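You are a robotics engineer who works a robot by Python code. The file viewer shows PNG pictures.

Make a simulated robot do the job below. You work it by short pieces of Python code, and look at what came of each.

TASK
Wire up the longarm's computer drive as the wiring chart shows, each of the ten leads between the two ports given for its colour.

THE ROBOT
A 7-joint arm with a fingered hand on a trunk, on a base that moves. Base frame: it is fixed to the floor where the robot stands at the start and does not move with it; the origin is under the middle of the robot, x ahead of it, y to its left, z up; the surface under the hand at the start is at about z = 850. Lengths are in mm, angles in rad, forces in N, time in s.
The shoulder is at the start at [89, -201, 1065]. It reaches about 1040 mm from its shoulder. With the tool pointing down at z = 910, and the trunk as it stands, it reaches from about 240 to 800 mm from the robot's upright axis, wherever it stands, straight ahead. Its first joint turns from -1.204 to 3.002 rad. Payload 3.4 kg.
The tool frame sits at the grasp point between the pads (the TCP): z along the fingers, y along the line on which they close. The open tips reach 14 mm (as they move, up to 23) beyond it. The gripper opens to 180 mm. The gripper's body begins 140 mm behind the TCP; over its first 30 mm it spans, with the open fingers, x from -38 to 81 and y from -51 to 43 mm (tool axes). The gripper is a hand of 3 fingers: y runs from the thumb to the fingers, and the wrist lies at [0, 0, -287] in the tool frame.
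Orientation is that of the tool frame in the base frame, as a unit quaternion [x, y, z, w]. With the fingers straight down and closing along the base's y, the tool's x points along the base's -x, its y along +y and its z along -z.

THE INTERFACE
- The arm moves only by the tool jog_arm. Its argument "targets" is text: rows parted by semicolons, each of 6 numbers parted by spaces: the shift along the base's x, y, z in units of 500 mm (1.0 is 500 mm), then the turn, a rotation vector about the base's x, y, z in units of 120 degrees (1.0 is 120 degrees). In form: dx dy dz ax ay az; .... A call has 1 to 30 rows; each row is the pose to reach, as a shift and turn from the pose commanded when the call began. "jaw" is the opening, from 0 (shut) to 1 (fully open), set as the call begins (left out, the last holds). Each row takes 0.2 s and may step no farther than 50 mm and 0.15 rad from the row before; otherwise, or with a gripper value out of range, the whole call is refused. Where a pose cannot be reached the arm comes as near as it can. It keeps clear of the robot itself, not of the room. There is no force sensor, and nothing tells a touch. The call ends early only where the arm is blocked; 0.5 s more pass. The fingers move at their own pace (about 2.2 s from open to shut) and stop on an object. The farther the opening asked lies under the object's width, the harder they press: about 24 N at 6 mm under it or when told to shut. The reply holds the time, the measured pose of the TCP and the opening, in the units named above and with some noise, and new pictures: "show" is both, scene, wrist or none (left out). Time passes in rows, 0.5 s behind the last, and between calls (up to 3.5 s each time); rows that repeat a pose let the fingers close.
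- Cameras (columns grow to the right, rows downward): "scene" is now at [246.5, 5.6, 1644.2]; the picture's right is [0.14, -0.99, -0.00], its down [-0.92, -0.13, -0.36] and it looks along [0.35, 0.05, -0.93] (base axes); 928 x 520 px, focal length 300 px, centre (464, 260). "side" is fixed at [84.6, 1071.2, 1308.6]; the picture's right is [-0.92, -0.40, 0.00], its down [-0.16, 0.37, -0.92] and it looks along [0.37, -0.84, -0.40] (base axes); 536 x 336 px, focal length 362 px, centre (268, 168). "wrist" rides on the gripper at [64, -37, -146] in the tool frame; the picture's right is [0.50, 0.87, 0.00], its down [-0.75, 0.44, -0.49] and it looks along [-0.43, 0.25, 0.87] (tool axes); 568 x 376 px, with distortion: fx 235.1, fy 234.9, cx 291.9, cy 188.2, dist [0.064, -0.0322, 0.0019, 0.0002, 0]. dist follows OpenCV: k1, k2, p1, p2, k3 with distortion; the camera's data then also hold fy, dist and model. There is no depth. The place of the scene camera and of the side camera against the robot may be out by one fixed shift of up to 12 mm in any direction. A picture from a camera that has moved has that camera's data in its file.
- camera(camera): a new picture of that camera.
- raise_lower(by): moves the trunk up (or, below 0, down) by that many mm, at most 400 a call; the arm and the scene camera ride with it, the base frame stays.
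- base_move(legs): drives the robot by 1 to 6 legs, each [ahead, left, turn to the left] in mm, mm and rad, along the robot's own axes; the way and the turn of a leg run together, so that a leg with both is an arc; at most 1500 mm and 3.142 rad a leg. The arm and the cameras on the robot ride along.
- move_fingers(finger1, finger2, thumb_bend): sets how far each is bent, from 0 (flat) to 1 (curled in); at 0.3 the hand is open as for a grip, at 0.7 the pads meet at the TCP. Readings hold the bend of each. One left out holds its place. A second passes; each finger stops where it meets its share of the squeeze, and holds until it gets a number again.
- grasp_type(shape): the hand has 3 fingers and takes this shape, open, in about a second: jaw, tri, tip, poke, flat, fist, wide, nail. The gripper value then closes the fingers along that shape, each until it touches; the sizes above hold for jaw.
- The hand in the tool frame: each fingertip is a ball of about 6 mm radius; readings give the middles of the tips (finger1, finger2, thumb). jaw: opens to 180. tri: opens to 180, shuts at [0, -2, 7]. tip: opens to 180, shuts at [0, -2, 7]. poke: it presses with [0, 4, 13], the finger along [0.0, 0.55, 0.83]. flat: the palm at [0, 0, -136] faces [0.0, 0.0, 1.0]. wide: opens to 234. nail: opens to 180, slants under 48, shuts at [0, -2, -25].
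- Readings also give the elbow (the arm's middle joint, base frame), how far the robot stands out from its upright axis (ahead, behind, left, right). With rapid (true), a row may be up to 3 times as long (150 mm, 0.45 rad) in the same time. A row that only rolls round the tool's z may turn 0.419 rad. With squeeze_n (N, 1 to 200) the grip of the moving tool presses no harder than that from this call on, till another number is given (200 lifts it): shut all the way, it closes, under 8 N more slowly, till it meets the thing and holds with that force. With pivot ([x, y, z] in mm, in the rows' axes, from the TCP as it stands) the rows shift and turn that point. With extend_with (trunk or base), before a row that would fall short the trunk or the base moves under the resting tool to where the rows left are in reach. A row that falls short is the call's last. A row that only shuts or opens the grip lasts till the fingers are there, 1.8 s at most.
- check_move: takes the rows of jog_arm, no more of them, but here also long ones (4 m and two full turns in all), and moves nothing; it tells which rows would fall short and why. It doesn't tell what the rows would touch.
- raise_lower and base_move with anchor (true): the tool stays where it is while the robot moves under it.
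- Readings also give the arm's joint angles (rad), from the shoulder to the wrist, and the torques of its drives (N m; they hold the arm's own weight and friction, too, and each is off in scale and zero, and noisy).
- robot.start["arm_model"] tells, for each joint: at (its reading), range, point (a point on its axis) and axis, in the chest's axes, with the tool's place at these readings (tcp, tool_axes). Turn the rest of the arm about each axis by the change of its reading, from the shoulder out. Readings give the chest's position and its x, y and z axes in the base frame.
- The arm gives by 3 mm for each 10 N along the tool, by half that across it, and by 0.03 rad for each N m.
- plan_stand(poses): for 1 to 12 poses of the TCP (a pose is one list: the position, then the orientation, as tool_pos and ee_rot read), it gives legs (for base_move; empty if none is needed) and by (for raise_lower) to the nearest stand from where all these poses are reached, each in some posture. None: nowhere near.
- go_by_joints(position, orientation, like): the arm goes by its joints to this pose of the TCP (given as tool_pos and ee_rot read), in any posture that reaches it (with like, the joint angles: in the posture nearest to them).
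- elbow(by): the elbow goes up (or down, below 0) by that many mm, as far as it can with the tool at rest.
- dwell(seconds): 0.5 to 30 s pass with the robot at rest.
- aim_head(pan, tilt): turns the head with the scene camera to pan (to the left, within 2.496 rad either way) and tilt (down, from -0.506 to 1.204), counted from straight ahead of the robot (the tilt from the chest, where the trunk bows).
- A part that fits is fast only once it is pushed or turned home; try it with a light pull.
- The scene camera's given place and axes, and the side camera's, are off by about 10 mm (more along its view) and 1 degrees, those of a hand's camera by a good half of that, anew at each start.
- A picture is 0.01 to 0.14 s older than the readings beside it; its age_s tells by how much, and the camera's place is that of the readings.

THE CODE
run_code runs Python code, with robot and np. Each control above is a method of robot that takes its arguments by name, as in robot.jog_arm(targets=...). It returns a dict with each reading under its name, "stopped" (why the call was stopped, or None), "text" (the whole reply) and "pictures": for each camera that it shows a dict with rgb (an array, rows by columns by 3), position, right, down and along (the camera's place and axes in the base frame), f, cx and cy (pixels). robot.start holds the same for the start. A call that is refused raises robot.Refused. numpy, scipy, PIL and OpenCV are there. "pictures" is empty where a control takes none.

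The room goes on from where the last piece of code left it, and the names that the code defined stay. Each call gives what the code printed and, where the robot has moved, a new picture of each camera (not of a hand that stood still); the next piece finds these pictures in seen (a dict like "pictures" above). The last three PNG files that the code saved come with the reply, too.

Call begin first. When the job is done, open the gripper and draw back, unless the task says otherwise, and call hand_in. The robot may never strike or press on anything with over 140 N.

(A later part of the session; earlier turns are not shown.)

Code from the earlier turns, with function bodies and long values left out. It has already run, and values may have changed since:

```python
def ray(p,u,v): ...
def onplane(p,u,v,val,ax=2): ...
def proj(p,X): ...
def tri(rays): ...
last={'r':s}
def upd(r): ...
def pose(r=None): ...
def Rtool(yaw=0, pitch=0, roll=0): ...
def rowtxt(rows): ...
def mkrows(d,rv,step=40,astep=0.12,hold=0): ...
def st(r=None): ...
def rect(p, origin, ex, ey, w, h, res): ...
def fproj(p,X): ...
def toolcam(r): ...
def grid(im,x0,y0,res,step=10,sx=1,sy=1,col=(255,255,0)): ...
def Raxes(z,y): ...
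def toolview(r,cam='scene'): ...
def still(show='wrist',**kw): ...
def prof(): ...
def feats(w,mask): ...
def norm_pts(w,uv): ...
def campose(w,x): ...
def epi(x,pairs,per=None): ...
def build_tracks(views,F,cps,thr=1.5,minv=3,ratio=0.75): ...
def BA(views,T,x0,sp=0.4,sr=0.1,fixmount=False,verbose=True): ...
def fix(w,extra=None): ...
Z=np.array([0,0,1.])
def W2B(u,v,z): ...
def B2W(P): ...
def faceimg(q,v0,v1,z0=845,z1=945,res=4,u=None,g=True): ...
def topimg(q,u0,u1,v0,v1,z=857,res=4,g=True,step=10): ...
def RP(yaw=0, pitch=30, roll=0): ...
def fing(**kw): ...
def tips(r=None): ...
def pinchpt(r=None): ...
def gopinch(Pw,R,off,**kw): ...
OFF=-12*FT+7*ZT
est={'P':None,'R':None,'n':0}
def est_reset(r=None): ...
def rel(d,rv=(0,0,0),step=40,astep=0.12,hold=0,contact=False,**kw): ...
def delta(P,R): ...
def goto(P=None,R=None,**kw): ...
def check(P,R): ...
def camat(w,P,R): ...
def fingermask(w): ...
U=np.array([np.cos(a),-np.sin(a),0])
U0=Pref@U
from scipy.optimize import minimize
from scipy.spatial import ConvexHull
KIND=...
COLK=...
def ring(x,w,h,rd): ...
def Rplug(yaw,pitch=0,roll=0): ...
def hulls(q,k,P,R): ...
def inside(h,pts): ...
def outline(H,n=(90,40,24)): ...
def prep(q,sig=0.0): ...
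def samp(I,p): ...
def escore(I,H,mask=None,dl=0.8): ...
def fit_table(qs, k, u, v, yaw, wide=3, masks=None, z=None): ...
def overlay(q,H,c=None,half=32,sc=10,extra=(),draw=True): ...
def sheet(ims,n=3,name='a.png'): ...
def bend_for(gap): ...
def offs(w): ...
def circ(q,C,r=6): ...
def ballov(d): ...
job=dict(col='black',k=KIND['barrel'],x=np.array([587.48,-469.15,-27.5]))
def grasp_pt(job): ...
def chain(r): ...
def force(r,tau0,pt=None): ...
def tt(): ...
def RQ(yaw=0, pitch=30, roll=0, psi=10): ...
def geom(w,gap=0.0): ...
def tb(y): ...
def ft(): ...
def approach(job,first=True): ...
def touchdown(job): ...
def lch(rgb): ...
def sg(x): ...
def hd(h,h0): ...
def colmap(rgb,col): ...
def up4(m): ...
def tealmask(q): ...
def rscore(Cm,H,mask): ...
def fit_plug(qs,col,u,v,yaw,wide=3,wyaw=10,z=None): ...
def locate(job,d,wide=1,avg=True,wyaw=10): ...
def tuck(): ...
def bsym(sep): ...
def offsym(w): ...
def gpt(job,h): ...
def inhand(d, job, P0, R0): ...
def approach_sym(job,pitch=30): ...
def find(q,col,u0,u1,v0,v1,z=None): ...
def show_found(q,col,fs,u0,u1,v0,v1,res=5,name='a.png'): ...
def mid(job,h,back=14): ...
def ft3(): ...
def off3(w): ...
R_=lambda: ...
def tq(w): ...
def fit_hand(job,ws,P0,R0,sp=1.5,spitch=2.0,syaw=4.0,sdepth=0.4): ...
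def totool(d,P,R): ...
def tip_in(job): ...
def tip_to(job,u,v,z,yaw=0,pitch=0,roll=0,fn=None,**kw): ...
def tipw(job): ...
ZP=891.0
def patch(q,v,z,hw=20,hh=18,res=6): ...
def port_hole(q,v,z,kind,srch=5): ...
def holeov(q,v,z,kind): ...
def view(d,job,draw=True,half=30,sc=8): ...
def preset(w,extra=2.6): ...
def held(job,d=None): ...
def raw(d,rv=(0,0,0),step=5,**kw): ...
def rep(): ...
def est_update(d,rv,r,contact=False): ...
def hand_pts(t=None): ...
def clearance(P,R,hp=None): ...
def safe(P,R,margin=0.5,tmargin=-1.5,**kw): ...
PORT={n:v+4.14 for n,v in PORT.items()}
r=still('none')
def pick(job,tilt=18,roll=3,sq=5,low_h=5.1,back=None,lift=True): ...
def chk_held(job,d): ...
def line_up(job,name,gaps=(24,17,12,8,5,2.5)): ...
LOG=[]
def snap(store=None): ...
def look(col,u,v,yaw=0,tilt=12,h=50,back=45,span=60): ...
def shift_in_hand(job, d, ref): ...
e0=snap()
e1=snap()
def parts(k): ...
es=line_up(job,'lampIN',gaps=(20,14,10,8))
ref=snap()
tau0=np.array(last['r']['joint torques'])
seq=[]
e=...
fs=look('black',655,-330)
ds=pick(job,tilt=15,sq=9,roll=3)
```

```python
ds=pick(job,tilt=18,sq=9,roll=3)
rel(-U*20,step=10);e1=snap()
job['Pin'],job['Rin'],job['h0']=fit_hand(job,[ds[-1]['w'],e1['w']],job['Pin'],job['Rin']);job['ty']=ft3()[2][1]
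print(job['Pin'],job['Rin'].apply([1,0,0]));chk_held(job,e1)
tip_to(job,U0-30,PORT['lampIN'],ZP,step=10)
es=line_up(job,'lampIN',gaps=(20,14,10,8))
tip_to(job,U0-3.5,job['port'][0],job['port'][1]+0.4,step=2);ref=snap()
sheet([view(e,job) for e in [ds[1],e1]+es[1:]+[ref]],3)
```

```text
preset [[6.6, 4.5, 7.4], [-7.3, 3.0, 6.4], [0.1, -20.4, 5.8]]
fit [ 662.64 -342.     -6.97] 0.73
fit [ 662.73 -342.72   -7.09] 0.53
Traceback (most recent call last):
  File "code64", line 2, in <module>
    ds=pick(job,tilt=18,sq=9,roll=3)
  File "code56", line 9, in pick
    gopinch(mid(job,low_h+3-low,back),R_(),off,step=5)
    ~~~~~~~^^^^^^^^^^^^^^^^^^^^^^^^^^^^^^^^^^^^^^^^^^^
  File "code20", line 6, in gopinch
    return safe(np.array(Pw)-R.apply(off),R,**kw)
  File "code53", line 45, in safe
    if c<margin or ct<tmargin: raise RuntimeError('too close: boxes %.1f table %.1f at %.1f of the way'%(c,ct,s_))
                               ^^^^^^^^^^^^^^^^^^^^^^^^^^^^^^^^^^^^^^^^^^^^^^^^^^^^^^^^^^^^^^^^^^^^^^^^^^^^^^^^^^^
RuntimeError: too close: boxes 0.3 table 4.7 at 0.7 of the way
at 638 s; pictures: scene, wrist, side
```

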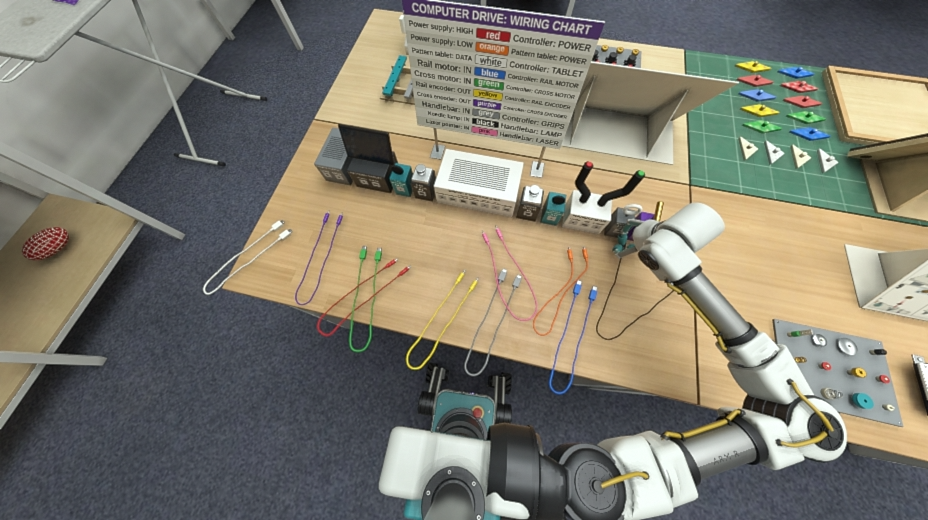

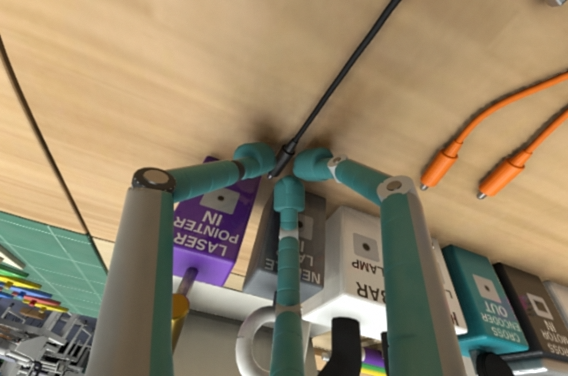

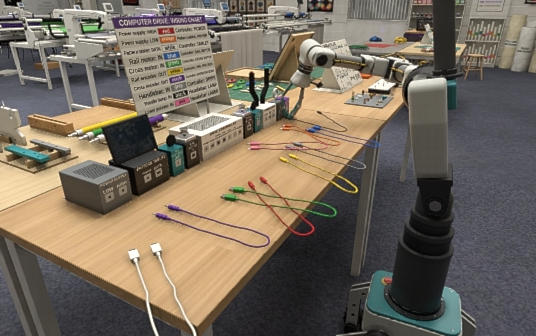

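```python
rel(-U*10+Z*10)
ds=pick(job,tilt=20,sq=9,roll=3.5)
rel(-U*20,step=10);e1=snap()
job['Pin'],job['Rin'],job['h0']=fit_hand(job,[ds[-1]['w'],e1['w']],job['Pin'],job['Rin']);job['ty']=ft3()[2][1]
print(job['Pin'],job['Rin'].apply([1,0,0]));sheet([view(e,job) for e in ds+[e1]],2)
assert job['ty']<-13
tip_to(job,U0-30,PORT['lampIN'],ZP,step=10)
es=line_up(job,'lampIN',gaps=(20,14,10,8))
tip_to(job,U0-3.5,job['port'][0],job['port'][1]+0.4,step=2);ref=snap();print(clearance(est['P'],est['R']))
sheet([view(e,job) for e in [ds[1],e1]+es[1:]+[ref]],3)
```

```text
preset [[6.6, 3.9, 6.7], [-6.7, 4.8, 7.4], [-0.6, -20.7, 7.0]]
fit [ 661.27 -342.71   -7.18] 0.73
fit [ 661.01 -342.75   -6.77] 0.55
fit [ 661.47 -342.29   -6.84] 0.69
[[5.1, 2.8, 6.0], [-3.8, 1.9, 7.0], [-0.4, -15.8, 5.6]]
shut [[5.1, 2.8, 6.0], [-3.8, 1.9, 7.0], [-0.4, -15.8, 5.6]] 12.6
hand fit: shift [ 0.02  0.08 -0.  ] yaw,pitch [-0.42  0.01] score 4.17 0.32
lifted [[5.1, 2.8, 6.0], [-3.8, 1.9, 7.0], [-0.4, -15.8, 5.6]]
hand fit: shift [ 0.07 -0.04  0.05] yaw,pitch [-0.29  0.19] score 4.10 0.31
[-17.7   -6.14  14.78] [-0.94 -0.01  0.34]
Traceback (most recent call last):
  File "code65", line 9, in <module>
    es=line_up(job,'lampIN',gaps=(20,14,10,8))
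  File "code57", line 11, in line_up
    tip_to(job,U0-gap,v,z,step=10 if not es else 4);e=snap();es.append(e);h=chk_held(job,e)
                                                                            ~~~~~~~~^^^^^^^
  File "code57", line 5, in chk_held
    sheet([view(d,job,half=45,sc=8)],1);raise RuntimeError('grip changed %.2f %s'%(h,ft3()))
                                        ^^^^^^^^^^^^^^^^^^^^^^^^^^^^^^^^^^^^^^^^^^^^^^^^^^^^
RuntimeError: grip changed -0.04 [[4.4, 2.3, 8.0], [-4.6, 2.0, 8.9], [0.1, -5.0, 6.9]]
at 654 s; pictures: scene, wrist, side, a.png
```

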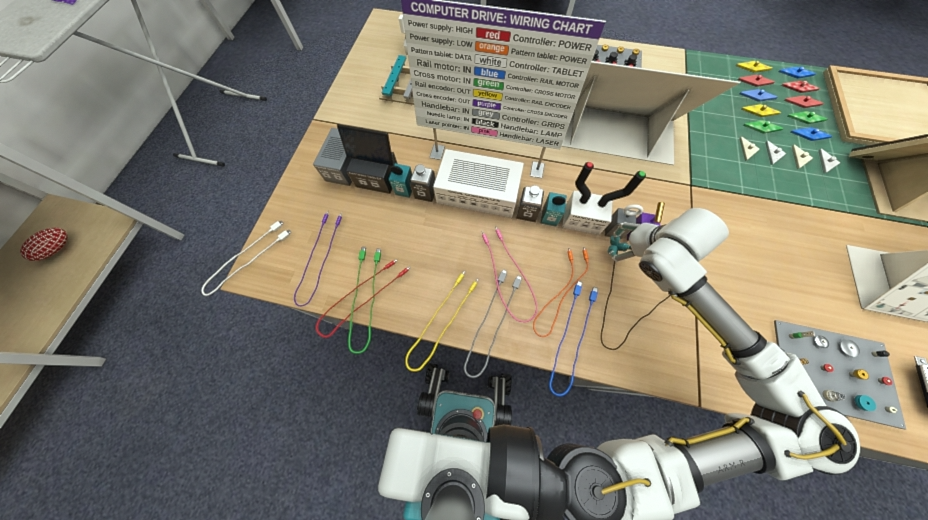

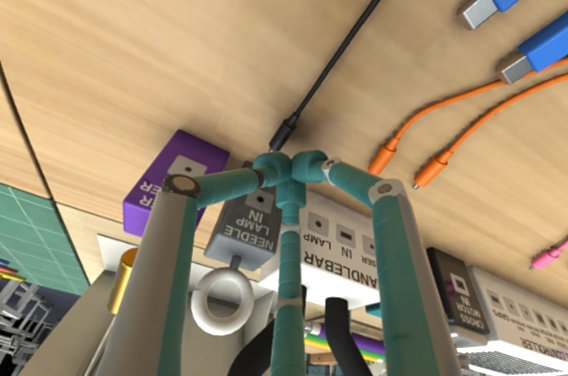

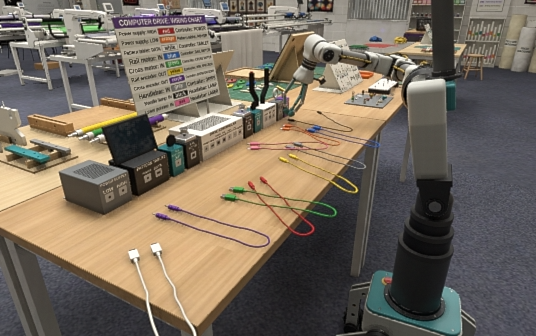

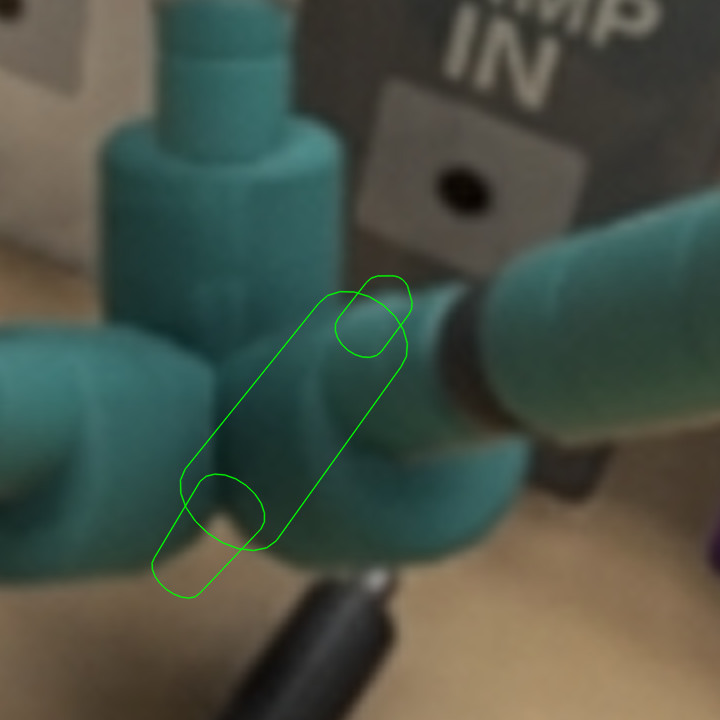

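```python
def wedge(job):
    t=np.array(ft3());dvec=job['Rin'].apply([1,0,0]);Q=(t-job['Pin'])
    loc=job['Rin'].inv().apply(Q);return loc
def pick(job,tilt=16,roll=4,sq=6,low_h=5.1,back=20,lift=True,press=2.5,sq0=2.5):
    k=job['k'];job['back']=back
    off=off3(k['w']);R_=lambda:RQ(job['x'][2],tilt,roll,0)
    preset(k['w'])
    gopinch(mid(job,32,back),R_(),off);d=snap();locate(job,d,3,False)
    gopinch(mid(job,17,back),R_(),off,step=8);d=snap();locate(job,d,1)
    t=np.array([[6.2,3.6,7],[-6.2,3.6,7],[0,-19,7]]);low=min((R_().apply(t-off))[:,2])
    gopinch(mid(job,low_h+3-low,back),R_(),off,step=5)
    gopinch(mid(job,low_h-low,back),R_(),off,step=2,contact=True,tmargin=-2.5)
    ds=[snap()];PR=locate(job,ds[0],avg=False);job['Pin'],job['Rin']=totool(ds[0],*PR);tau0=np.array(last['r']['joint torques'])
    r=still('none',jaw=0,squeeze_n=sq0);upd(robot.dwell(seconds=0.5));ds.append(snap());print('shut',ft3(),last['r']['width'])
    job['Pin']=job['Pin']+[0,1.1,0]
    job['Pin'],job['Rin'],_=fit_hand(job,[ds[1]['w']],job['Pin'],job['Rin'],spitch=0.5);print(wedge(job))
    if press:
        rel([0,0,-press],step=1,contact=True);ds.append(snap());print('pressed',ft3(),force(last['r'],tau0),shift_in_hand(job,ds[-1],ds[1]))
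    r=still('none',jaw=0,squeeze_n=sq);upd(robot.dwell(seconds=0.5));ds.append(snap());print('squeezed',ft3(),shift_in_hand(job,ds[-1],ds[1]))
    if lift:
        rel([0,0,4+press],step=2,contact=True);rel([0,0,8],step=6,contact=True);ds.append(snap());print('lifted',ft3(),shift_in_hand(job,ds[-1],ds[1]))
    return ds
rel(-U*30,step=20);still('none',jaw=0.2,squeeze_n=200)
fs=look('black',640,-320)
job['x']=fs[0][0];job.pop('port',None)
ds=pick(job)
sheet([view(e,job) for e in ds],3)
```

```text
black [ 639.49 -319.41   -1.11] 0.71
preset [[6.9, 4.2, 6.7], [-6.8, 4.6, 7.3], [1.0, -20.0, 6.9]]
fit [ 639.24 -320.21   -1.3 ] 0.68
fit [ 640.17 -319.06   -1.39] 0.57
fit [ 638.96 -319.23   -1.86] 0.68
shut [[6.6, 4.4, 8.8], [-3.7, 3.0, 8.5], [0.3, -17.1, 7.4]] 9.0
hand fit: shift [ 0.09 -0.45  0.01] yaw,pitch [ 1.2  -0.07] score 4.93 0.42
[[-24.63  10.77  -1.71]
 [-14.83   9.03   1.33]
 [-19.22 -10.96  -0.12]]
pressed [[4.7, 4.5, 8.4], [-3.7, 3.0, 8.5], [0.3, -17.1, 7.4]] [ 2.24 -0.98  3.65] [-0.34  0.84  0.99]
squeezed [[5.5, 2.7, 8.0], [-3.7, 3.0, 8.5], [0.3, -17.1, 7.4]] [-0.42  0.83  0.98]
lifted [[5.5, 2.7, 8.0], [-4.2, 1.8, 8.1], [0.7, -16.1, 7.5]] [-0.03  0.07  0.95]
at 672 s; pictures: scene, wrist, side, a.png
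```

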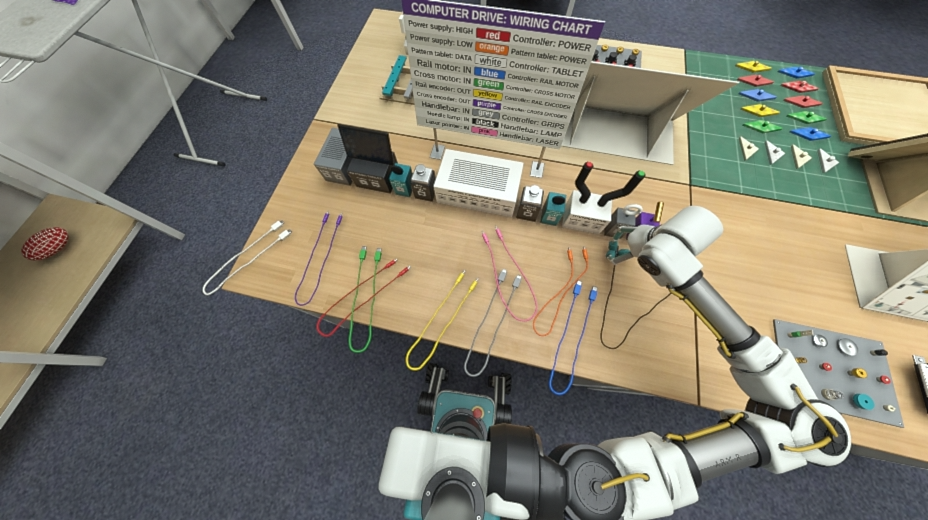

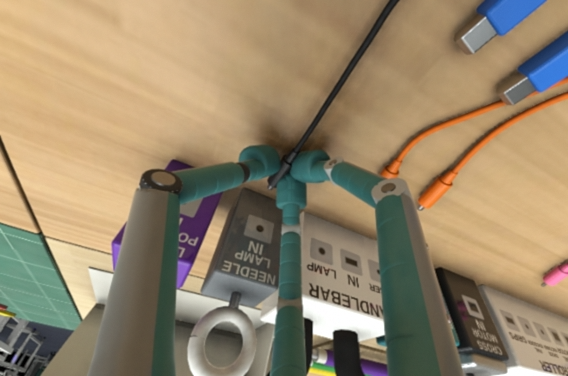

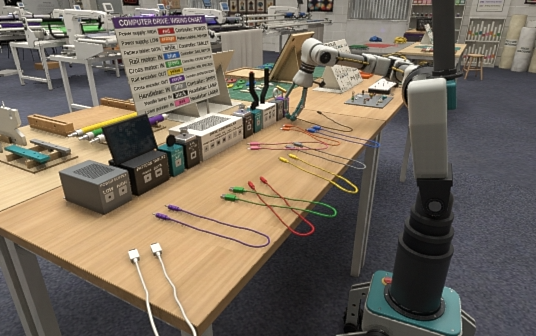

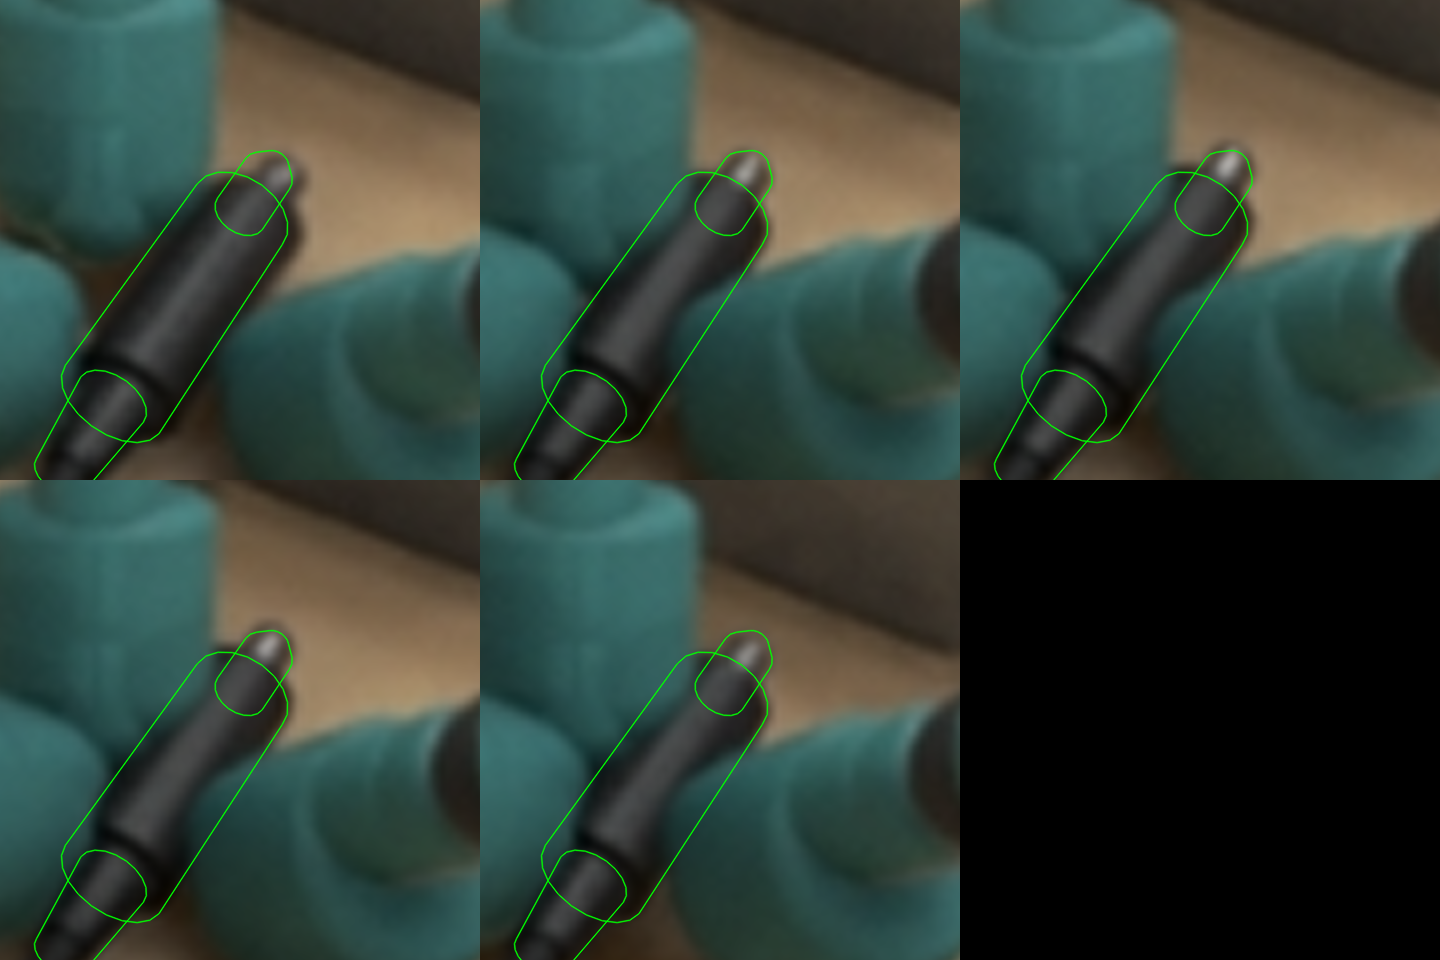

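```python
def refit(job,ws,**kw):
    job['Pin'],job['Rin'],job['h0']=fit_hand(job,ws,job['Pin'],job['Rin'],**kw);job['ty']=ft3()[2][1]
    print('in hand',job['Pin'],job['Rin'].apply([1,0,0]),'tips on plug',np.round(wedge(job),1).tolist())
rel(-U*10,step=10);e1=snap();refit(job,[ds[-1]['w'],e1['w']])
tip_to(job,U0-30,PORT['lampIN'],ZP,step=10)
es=line_up(job,'lampIN',gaps=(20,14,10,8))
tip_to(job,U0-4,job['port'][0],job['port'][1]+0.3,step=2);rel(U*0.5,contact=True);ref=snap()
def creep(job,ref,n=24,st_=0.5,lim=1.5,fmax=8):
    tau0=np.array(ref['r']['joint torques']);seq=[]
    for i in range(n):
        c=clearance(est['P']+U*st_,est['R'])[0]
        if c<0: print('clearance',c);break
        rel(U*st_,contact=True);e=snap();seq.append(e);sh=shift_in_hand(job,e,ref);f=force(e['r'],tau0)
        print(round(U0-tipw(job)[0],1),e['r']['time'],'shift',sh,'F',f,ft3())
        if ft3()[2][1]>job['ty']+3 or abs(sh[:2]).max()>lim or abs(f[0])>fmax: break
    return seq
seq=creep(job,ref)
sheet([view(e,job) for e in seq[-6:]],3)
```

```text
hand fit: shift [ 0.07 -0.04  0.02] yaw,pitch [-0.15 -0.94] score 4.52 0.32
in hand [-17.72  -5.95  13.64] [-0.96  0.01  0.29] tips on plug [[-23.8, 8.9, -0.8], [-14.5, 7.8, 1.9], [-19.5, -10.0, -0.2]]
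20 hole [-310.76  890.03    0.98] tip [ 668.77 -311.14  891.  ] held 0.27
14 hole [-311.3   890.26    0.98] tip [ 674.74 -310.69  890.13] held 0.28
10 hole [-310.77  890.89    0.96] tip [ 678.85 -311.11  890.21] held 0.26
8 hole [-310.76  890.61    0.96] tip [ 680.76 -311.01  890.33] held 0.27
3.0 680.7 shift [0. 0. 1.] F [ 0.42 -0.11 -0.55] [[5.5, 2.7, 8.0], [-4.2, 1.8, 8.1], [0.7, -16.1, 7.5]]
2.5 681.3 shift [-0.03  0.04  0.99] F [ 0.08 -0.06 -0.  ] [[5.5, 2.7, 8.0], [-4.2, 1.8, 8.1], [0.7, -16.1, 7.5]]
2.0 682.6 shift [-3.89 -5.18  0.37] F [-0.02 -0.18  0.09] [[5.0, 1.9, 8.2], [-5.0, 1.6, 8.0], [0.1, -7.2, 7.2]]
at 683 s; pictures: scene, wrist, side, a.png
```

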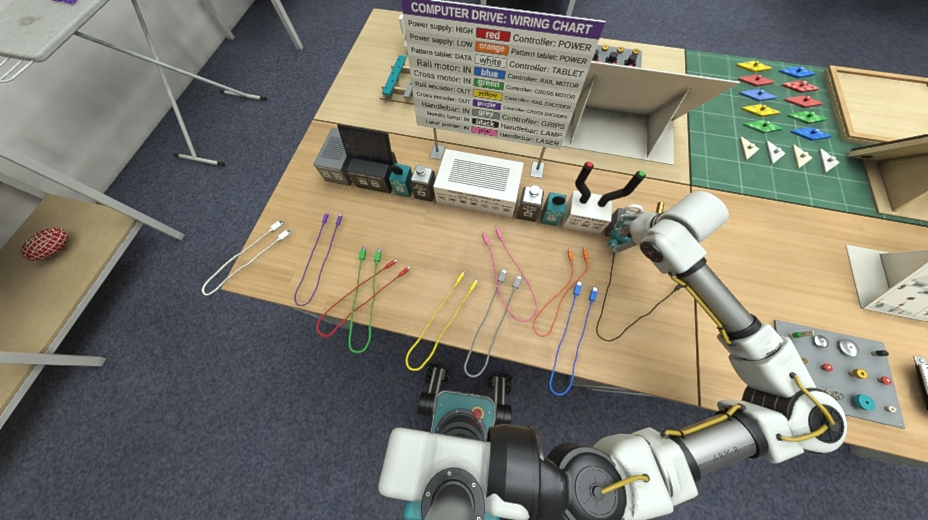

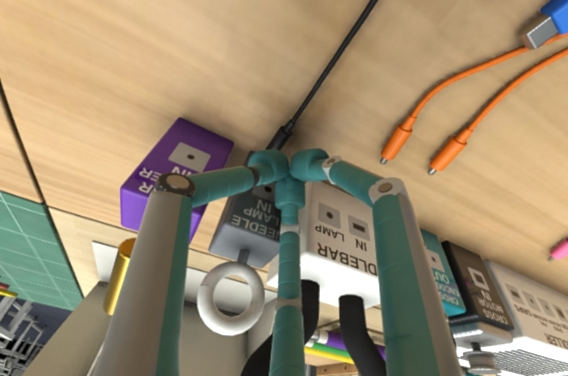

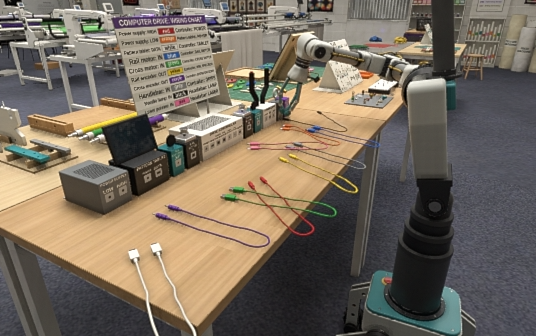

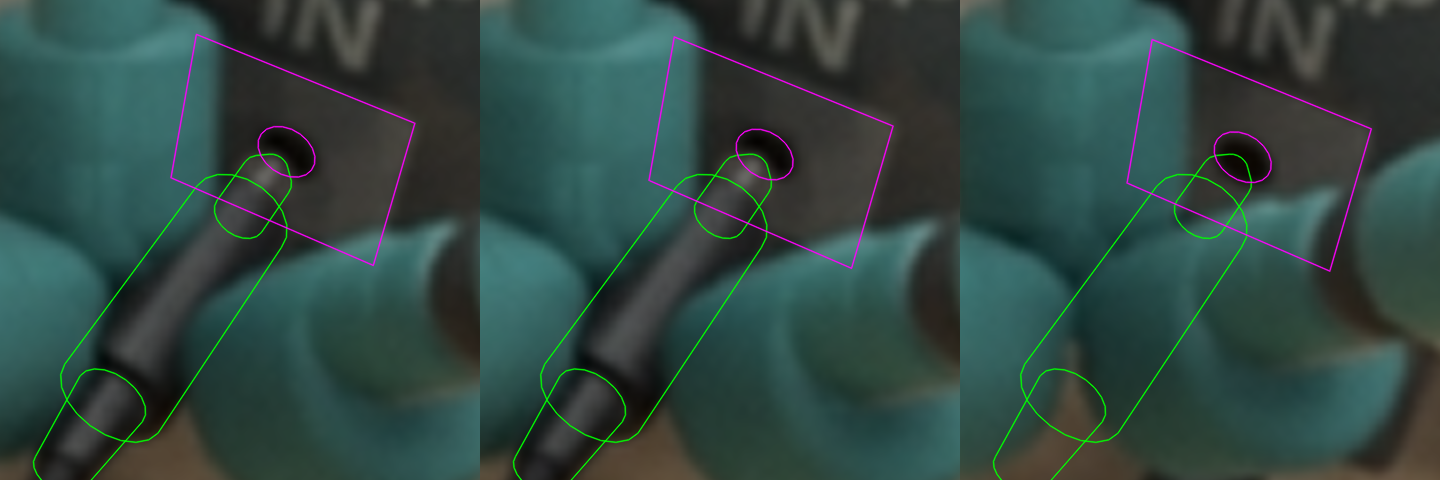

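```python
rel(-U*45,step=20);still('none',jaw=0.2,squeeze_n=200)
fs=look('black',655,-320)
job['x']=fs[0][0];job.pop('port',None)
ds=pick(job,tilt=18,sq=8,back=20.5)
rel(-U*20,step=10);e1=snap();refit(job,[ds[-1]['w'],e1['w']]);assert job['ty']<-13
tip_to(job,U0-30,PORT['lampIN'],ZP,step=10)
es=line_up(job,'lampIN',gaps=(20,14,10))
tip_to(job,U0-9,job['port'][0],job['port'][1]+0.3,step=2);ref=snap();tau0=np.array(ref['r']['joint torques'])
print('clearance at the end',clearance(est['P']+U*16,est['R']))
assert clearance(est['P']+U*16,est['R'])[0]>0
r=rel(U*16,step=20,contact=True,show='wrist');e0=dict(r=r,w=r['pictures']['wrist'],q=camat(r['pictures']['wrist'],est['P'],est['R']),P=est['P'],R=est['R'])
print(ft3(),force(r,tau0));e=snap();print(ft3(),force(e['r'],tau0),shift_in_hand(job,e,ref))
sheet([view(x,job,half=40) for x in (ref,e0,e)]+[view(e,job,half=40,draw=False)],2)
```

```text
black [ 664.36 -319.25   -3.36] 0.72
preset [[6.7, 3.9, 6.0], [-6.9, 4.3, 6.6], [0.4, -19.1, 6.7]]
fit [ 664.97 -318.16   -3.85] 0.67
fit [ 664.25 -318.21   -4.06] 0.48
Traceback (most recent call last):
  File "code68", line 5, in <module>
    ds=pick(job,tilt=18,sq=8,back=20.5)
  File "code66", line 13, in pick
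    gopinch(mid(job,low_h-low,back),R_(),off,step=2,contact=True,tmargin=-2.5)
    ~~~~~~~^^^^^^^^^^^^^^^^^^^^^^^^^^^^^^^^^^^^^^^^^^^^^^^^^^^^^^^^^^^^^^^^^^^
  File "code20", line 6, in gopinch
    return safe(np.array(Pw)-R.apply(off),R,**kw)
  File "code53", line 45, in safe
    if c<margin or ct<tmargin: raise RuntimeError('too close: boxes %.1f table %.1f at %.1f of the way'%(c,ct,s_))
                               ^^^^^^^^^^^^^^^^^^^^^^^^^^^^^^^^^^^^^^^^^^^^^^^^^^^^^^^^^^^^^^^^^^^^^^^^^^^^^^^^^^^
RuntimeError: too close: boxes 0.4 table 0.9 at 0.8 of the way
at 693 s; pictures: scene, wrist, side, a.png
```

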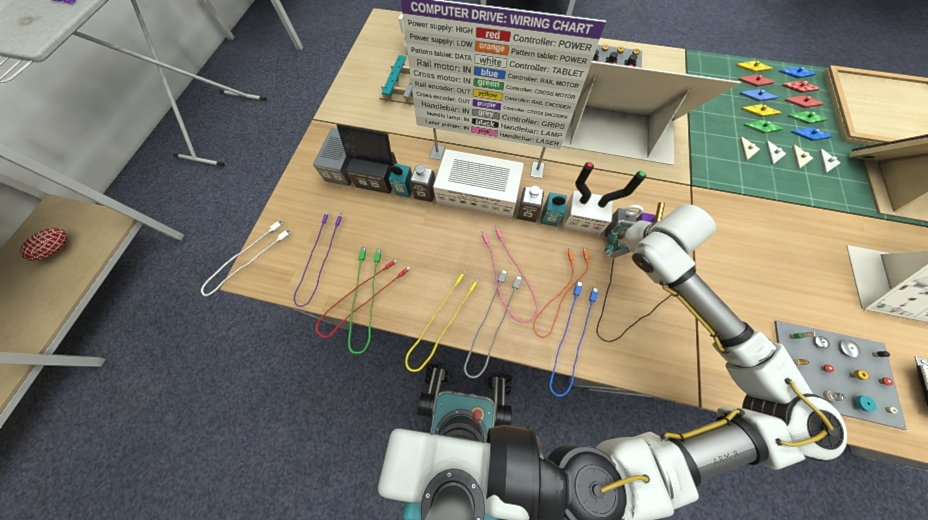

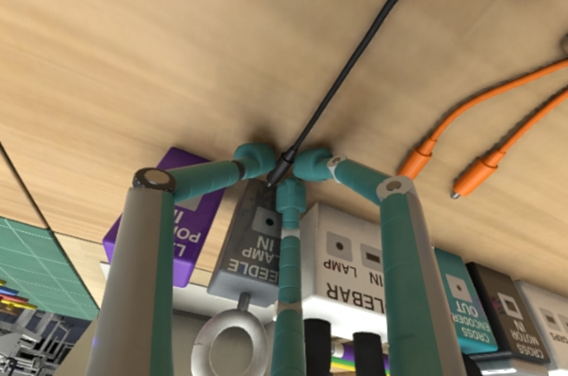

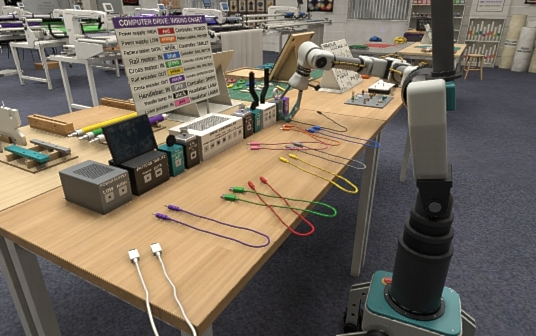

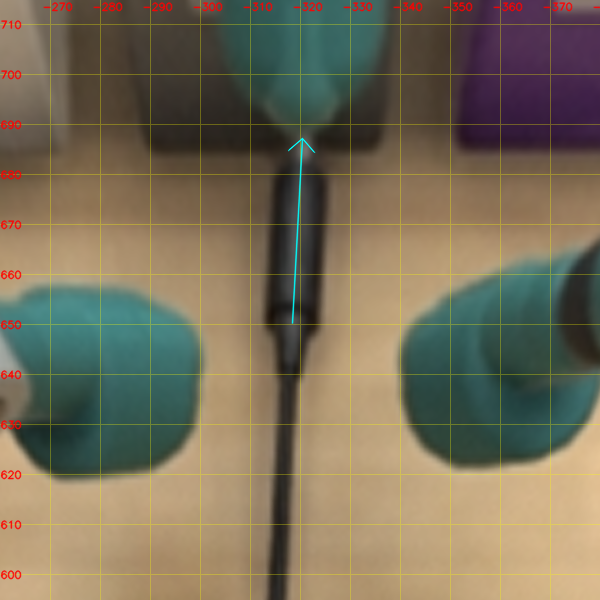

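```python
rel(Z*12-U*4,step=6)
ds=pick(job,tilt=18.5,sq=8,back=21.3)
rel(-U*20,step=10);e1=snap();refit(job,[ds[-1]['w'],e1['w']]);assert job['ty']<-13
tip_to(job,U0-30,PORT['lampIN'],ZP,step=10)
es=line_up(job,'lampIN',gaps=(20,14,10))
tip_to(job,U0-9,job['port'][0],job['port'][1]+0.3,step=2);ref=snap();tau0=np.array(ref['r']['joint torques'])
print('clearance at the end',clearance(est['P']+U*16,est['R']))
assert clearance(est['P']+U*16,est['R'])[0]>0
def mk(r):
    w=r['pictures']['wrist'];d=dict(r=r,w=w,q=camat(w,est['P'],est['R']),P=est['P'].copy(),R=est['R']);LOG.append(d);return d
r=rel(U*16,step=20,contact=True,show='wrist');e0=mk(r)
print(ft3(),force(r,tau0));e=snap();print(ft3(),force(e['r'],tau0),shift_in_hand(job,e,ref))
sheet([view(x,job,half=40) for x in (ref,e0,e)]+[view(e,job,half=40,draw=False)],2)
```

```text
preset [[8.2, 4.6, 6.2], [-5.6, 0.5, 7.5], [0.7, -19.6, 6.9]]
fit [ 663.7  -318.81   -3.38] 0.64
fit [ 664.15 -317.82   -3.83] 0.49
fit [ 663.58 -318.91   -3.97] 0.51
shut [[4.8, 2.7, 6.6], [-4.9, 2.7, 7.1], [0.9, -18.2, 7.0]] 11.4
hand fit: shift [0.12 0.15 0.05] yaw,pitch [ 0.99 -0.12] score 4.16 0.44
[[-25.65   9.7    0.46]
 [-16.3    9.42   3.07]
 [-22.05 -11.25  -0.14]]
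pressed [[4.8, 2.7, 6.6], [-3.2, 3.1, 6.6], [0.9, -18.2, 7.0]] [-1.05  0.06  1.85] [0.19 0.38 0.99]
squeezed [[4.8, 2.7, 6.6], [-4.3, 2.1, 6.8], [0.1, -17.1, 6.1]] [0.37 1.07 0.94]
lifted [[4.8, 2.7, 6.6], [-4.3, 2.1, 6.8], [0.1, -17.1, 6.1]] [0.36 0.73 0.9 ]
hand fit: shift [0.22 0.38 0.05] yaw,pitch [ 0.11 -1.97] score 3.69 0.29
in hand [-19.7   -6.4   15.13] [-0.94  0.01  0.35] tips on plug [[-25.8, 9.4, 0.0], [-17.3, 8.5, 3.0], [-21.8, -10.6, 0.7]]
20 hole [-310.92  891.09    0.99] tip [ 668.67 -311.25  890.82] held 0.27
14 hole [-311.16  890.86    0.98] tip [ 674.81 -311.06  891.17] held 0.23
10 hole [-310.55  890.68    0.97] tip [ 678.85 -310.93  890.98] held 0.26
clearance at the end (3.6707309112085795, 32.940266418920146)
[[5.3, -0.7, 6.8], [-2.6, -1.0, 6.6], [0.0, -9.4, 5.6]] [-2.49  0.42  0.32]
[[5.3, -0.7, 6.8], [-2.6, -1.0, 6.6], [0.0, -9.4, 5.6]] [-2.84  0.2   0.4 ] [-4.21 -5.61  0.46]
at 716 s; pictures: scene, wrist, side, a.png
```

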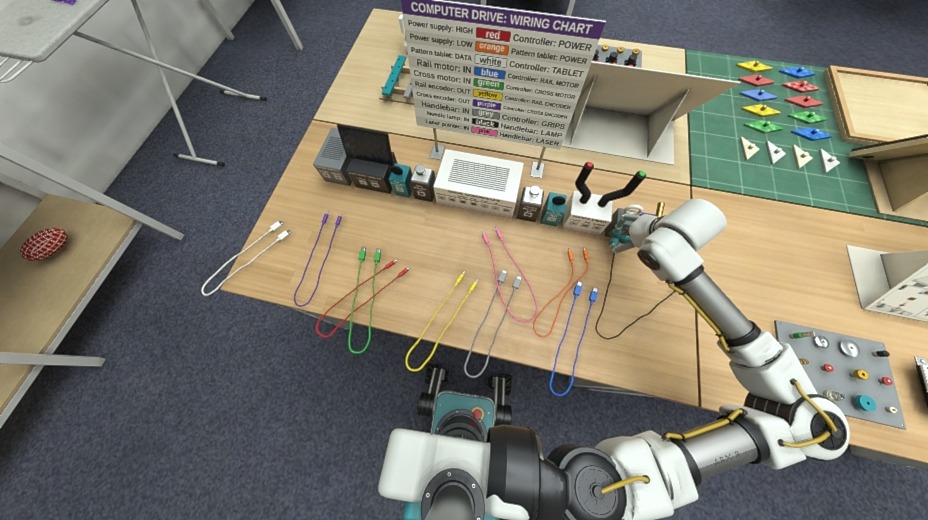

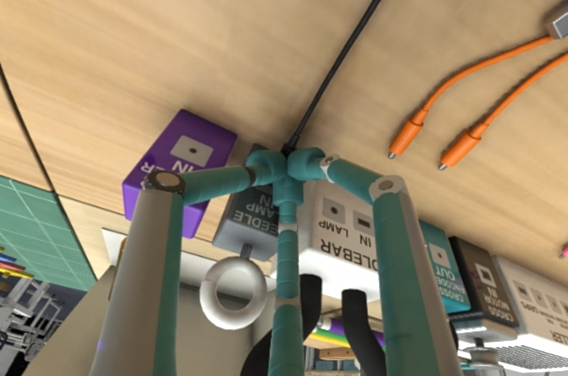

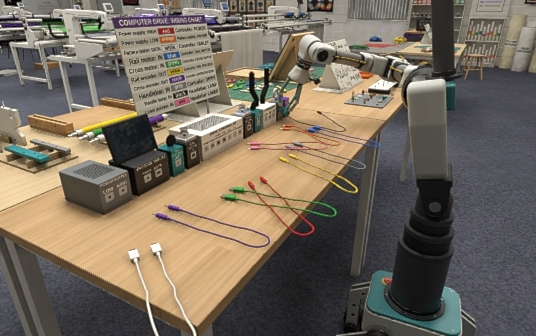

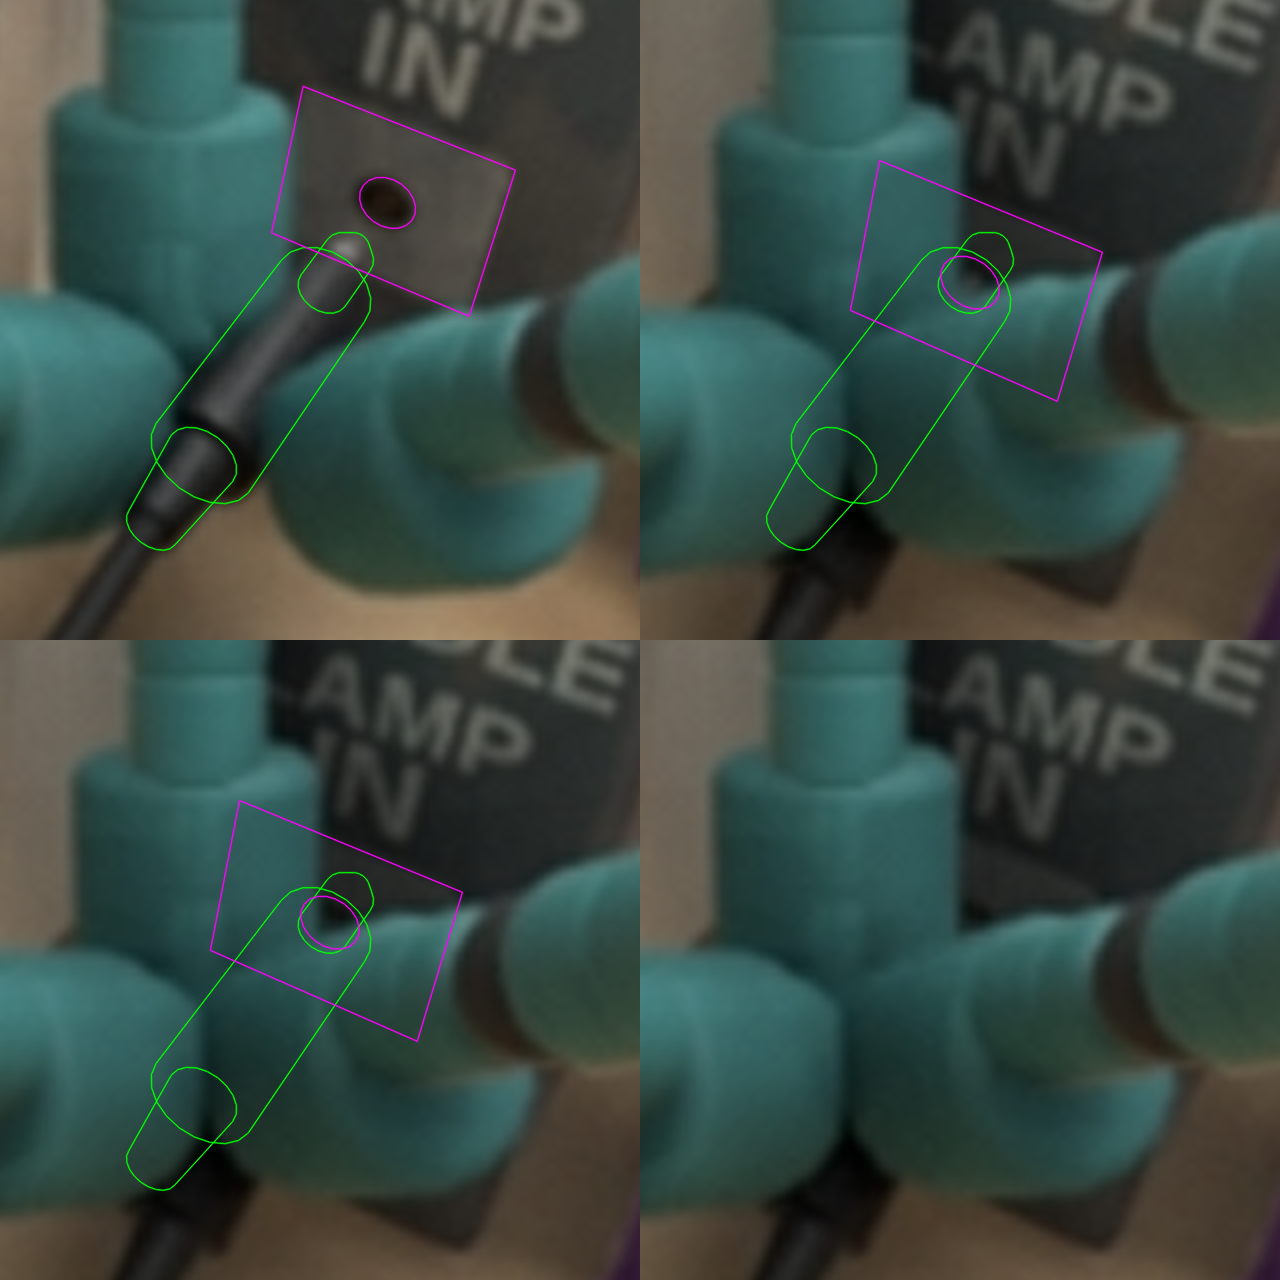

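```python
rel(Z*6-U*3,step=3,contact=True);e1=snap();print(ft3(),force(e1['r'],tau0))
rel(Z*15-U*25,step=8);still('none',jaw=0.25,squeeze_n=200)
gopinch(W2B(630,-311,915),RP(0,15),OFF);e2=snap()
gopinch(W2B(630,-340,905),RP(35,30),OFF);e3=snap()
def seated(q,job,depth=None):
    k=job['k'];depth=k['Lt'] if depth is None else depth
    return hulls(q,k,W2B(U0-k['Lt']+depth,*job['port']),Rplug(0))
sheet([overlay(e['q'],seated(e['q'],job,0),half=40,extra=holeov(e['q'],*job['port'],'barrel'),sc=8) for e in (e1,e2,e3)],2)
```

```text
[[4.2, 2.4, 8.0], [-4.2, 1.6, 8.0], [-0.5, -6.1, 6.9]] [ 0.5   0.08 -0.43]
at 726 s; pictures: scene, wrist, side, a.png
```

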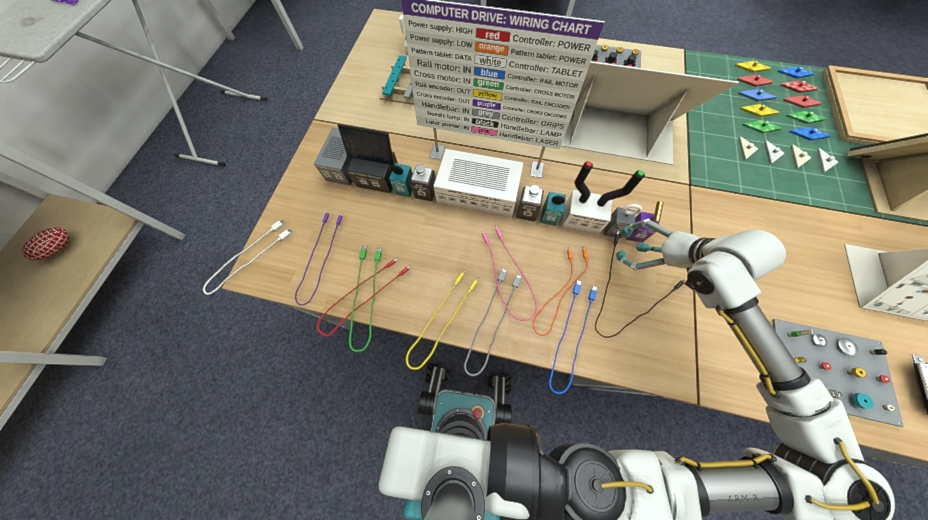

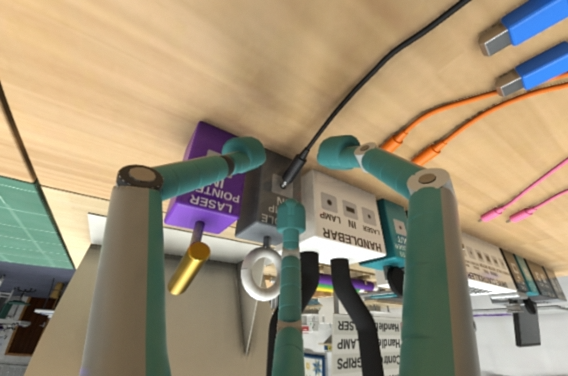

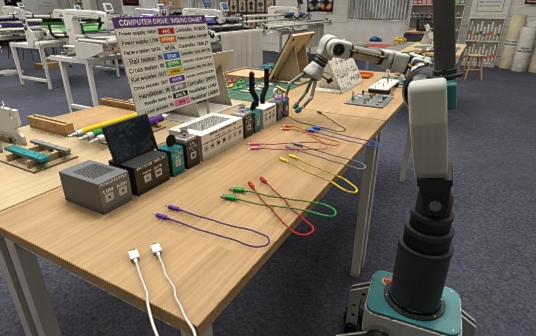

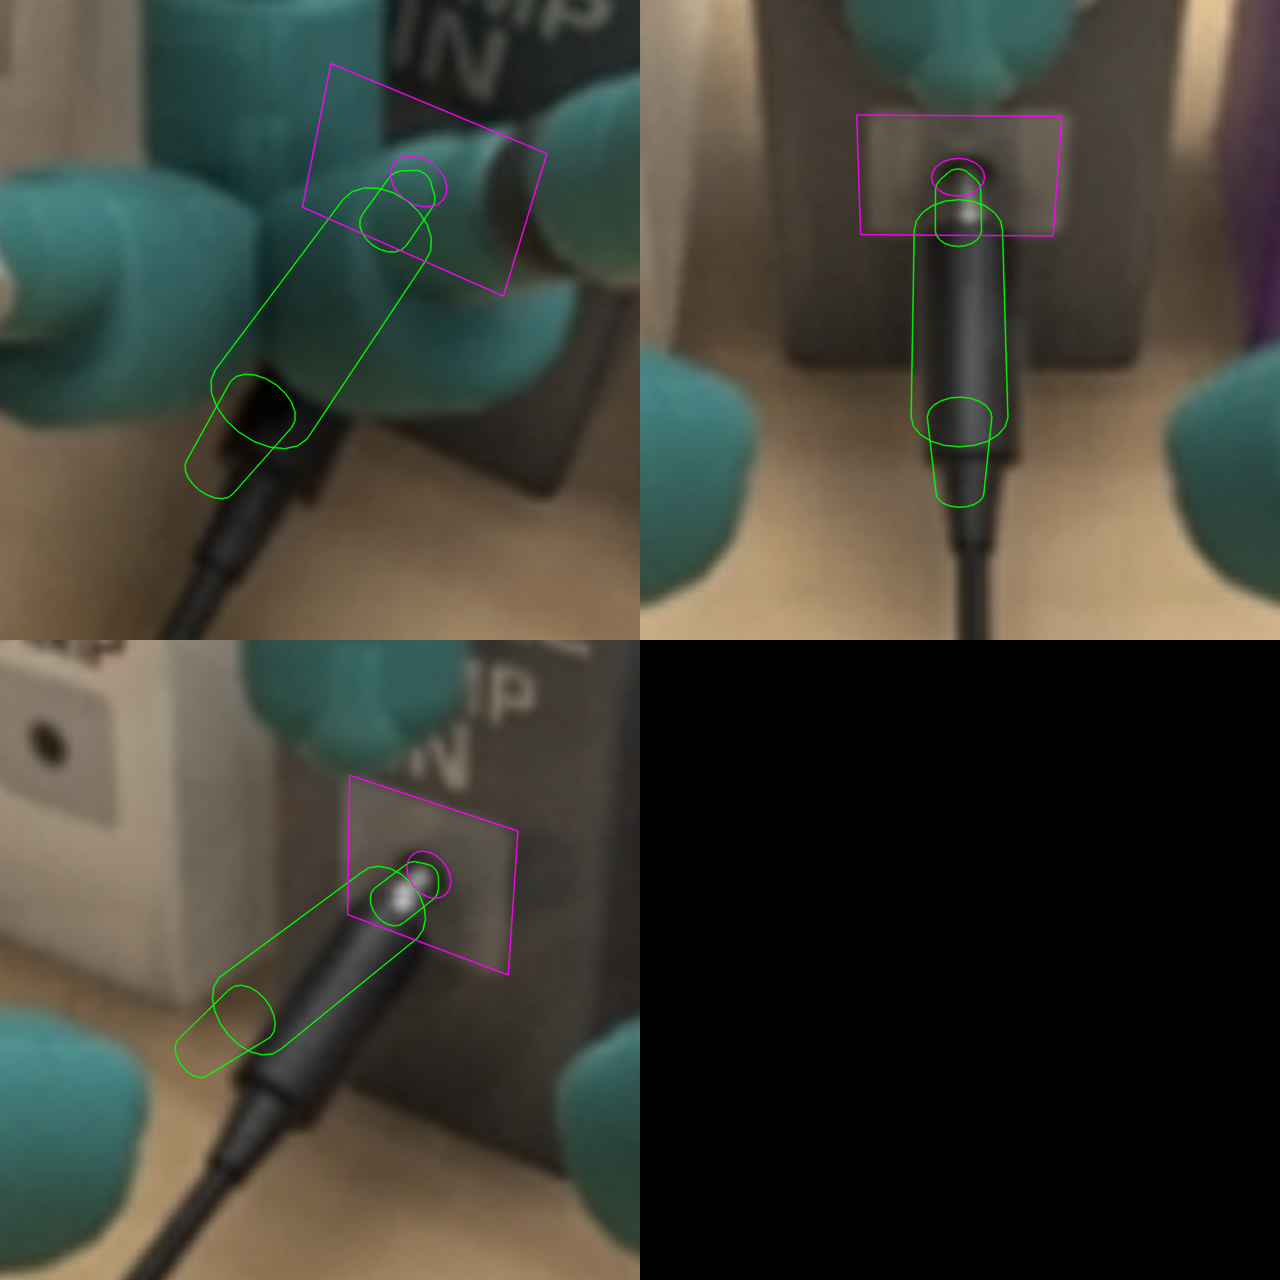

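```python
def port_plate(q,v,z):
    # middle of the port's plate from its edges, where they are not hidden
    I=prep(q);m=tealmask(q)
    def f(x):
        uv=fproj(q,W2B(U0,x[0],x[1])+Rplug(0).apply(ring(0,24.3,20.6,False)));h=uv[ConvexHull(uv).vertices]
        e=np.roll(h,-1,0)-h;l=np.linalg.norm(e,axis=1);t=np.linspace(.12,.88,16)
        p=(h[:,None]+e[:,None]*t[None,:,None]).reshape(-1,2);n=np.repeat(np.c_[e[:,1],-e[:,0]]/l[:,None],16,0)
        g=np.linalg.norm(samp(I,p+n*.8)-samp(I,p-n*.8),axis=1);w=1-samp(m,p)
        return -(np.sqrt(np.minimum(g,25)+.5)*w).sum()/max(w.sum(),8)
    c=[np.array([v+a_,z+b_]) for a_ in np.arange(-2,2.1,1) for b_ in np.arange(-2,2.1,1)];x=min(c,key=f)
    r_=minimize(f,x,method='Nelder-Mead',options=dict(initial_simplex=x+np.array([[0,0],[.5,0],[0,.5]]),xatol=.03));return r_.x
def fit_socket(job,es,x0=(5,0,0),ports=None,show=True):
    # depth of the tip, pitch, yaw; the tip stays on the port's axis
    k=job['k'];qs=[e['q'] for e in es];ports=ports or [port_plate(q,*job['port']) for q in qs]
    masks=[tealmask(q) for q in qs];Cs=[up4(colmap(q['rgb'],job['col'])) for q in qs];Is=[prep(q) for q in qs]
    def PR(x,p):
        R=Rplug(x[2]*2,x[1]*2);return W2B(U0,*p)+R.apply([x[0]-k['Lt'],0,0]),R
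    def HH(x,q,p):
        H=hulls(q,k,*PR(x,p));H[1]=H[0].mean(0)+(H[1]-H[1].mean(0))*0.2;return H
    def f(x): return -np.mean([escore(I,HH(x,q,p),m,0.7)+1.5*rscore(C,HH(x,q,p),m) for q,I,C,m,p in zip(qs,Is,Cs,masks,ports)])
    best=None
    for dd in (-3,0,3):
        x=np.array([x0[0]+dd,x0[1]/2,x0[2]/2.])
        r_=minimize(f,x,method='Nelder-Mead',options=dict(initial_simplex=x+np.vstack([np.zeros(3),np.eye(3)*1.2]),xatol=.03,fatol=1e-4))
        if best is None or r_.fun<best.fun: best=r_
    x=best.x;print('ports',np.round(ports,1).tolist(),'depth %.1f of %.1f, pitch %.1f, yaw %.1f, score %.2f'%(x[0],k['Lt'],x[1]*2,x[2]*2,-best.fun))
    if show: sheet([overlay(q,hulls(q,k,*PR(x,p)),half=36,sc=7,extra=holeov(q,*p,COLK[job['col']])) for q,p in zip(qs,ports)],min(3,len(qs)))
    return np.array([x[0],x[1]*2,x[2]*2]),PR(x,np.mean(ports,0))
gopinch(W2B(630,-285,905),RP(-35,30),OFF);e4=snap()
xs,(Pw,Rw)=fit_socket(job,[e2,e3,e4],(0,22,0))
```

```text
ports [[-312.1, 892.1], [-309.9, 890.7], [-311.7, 891.9]] depth 0.7 of 9.0, pitch 24.7, yaw 1.0, score 4.57
at 729 s; pictures: scene, wrist, side, a.png
```

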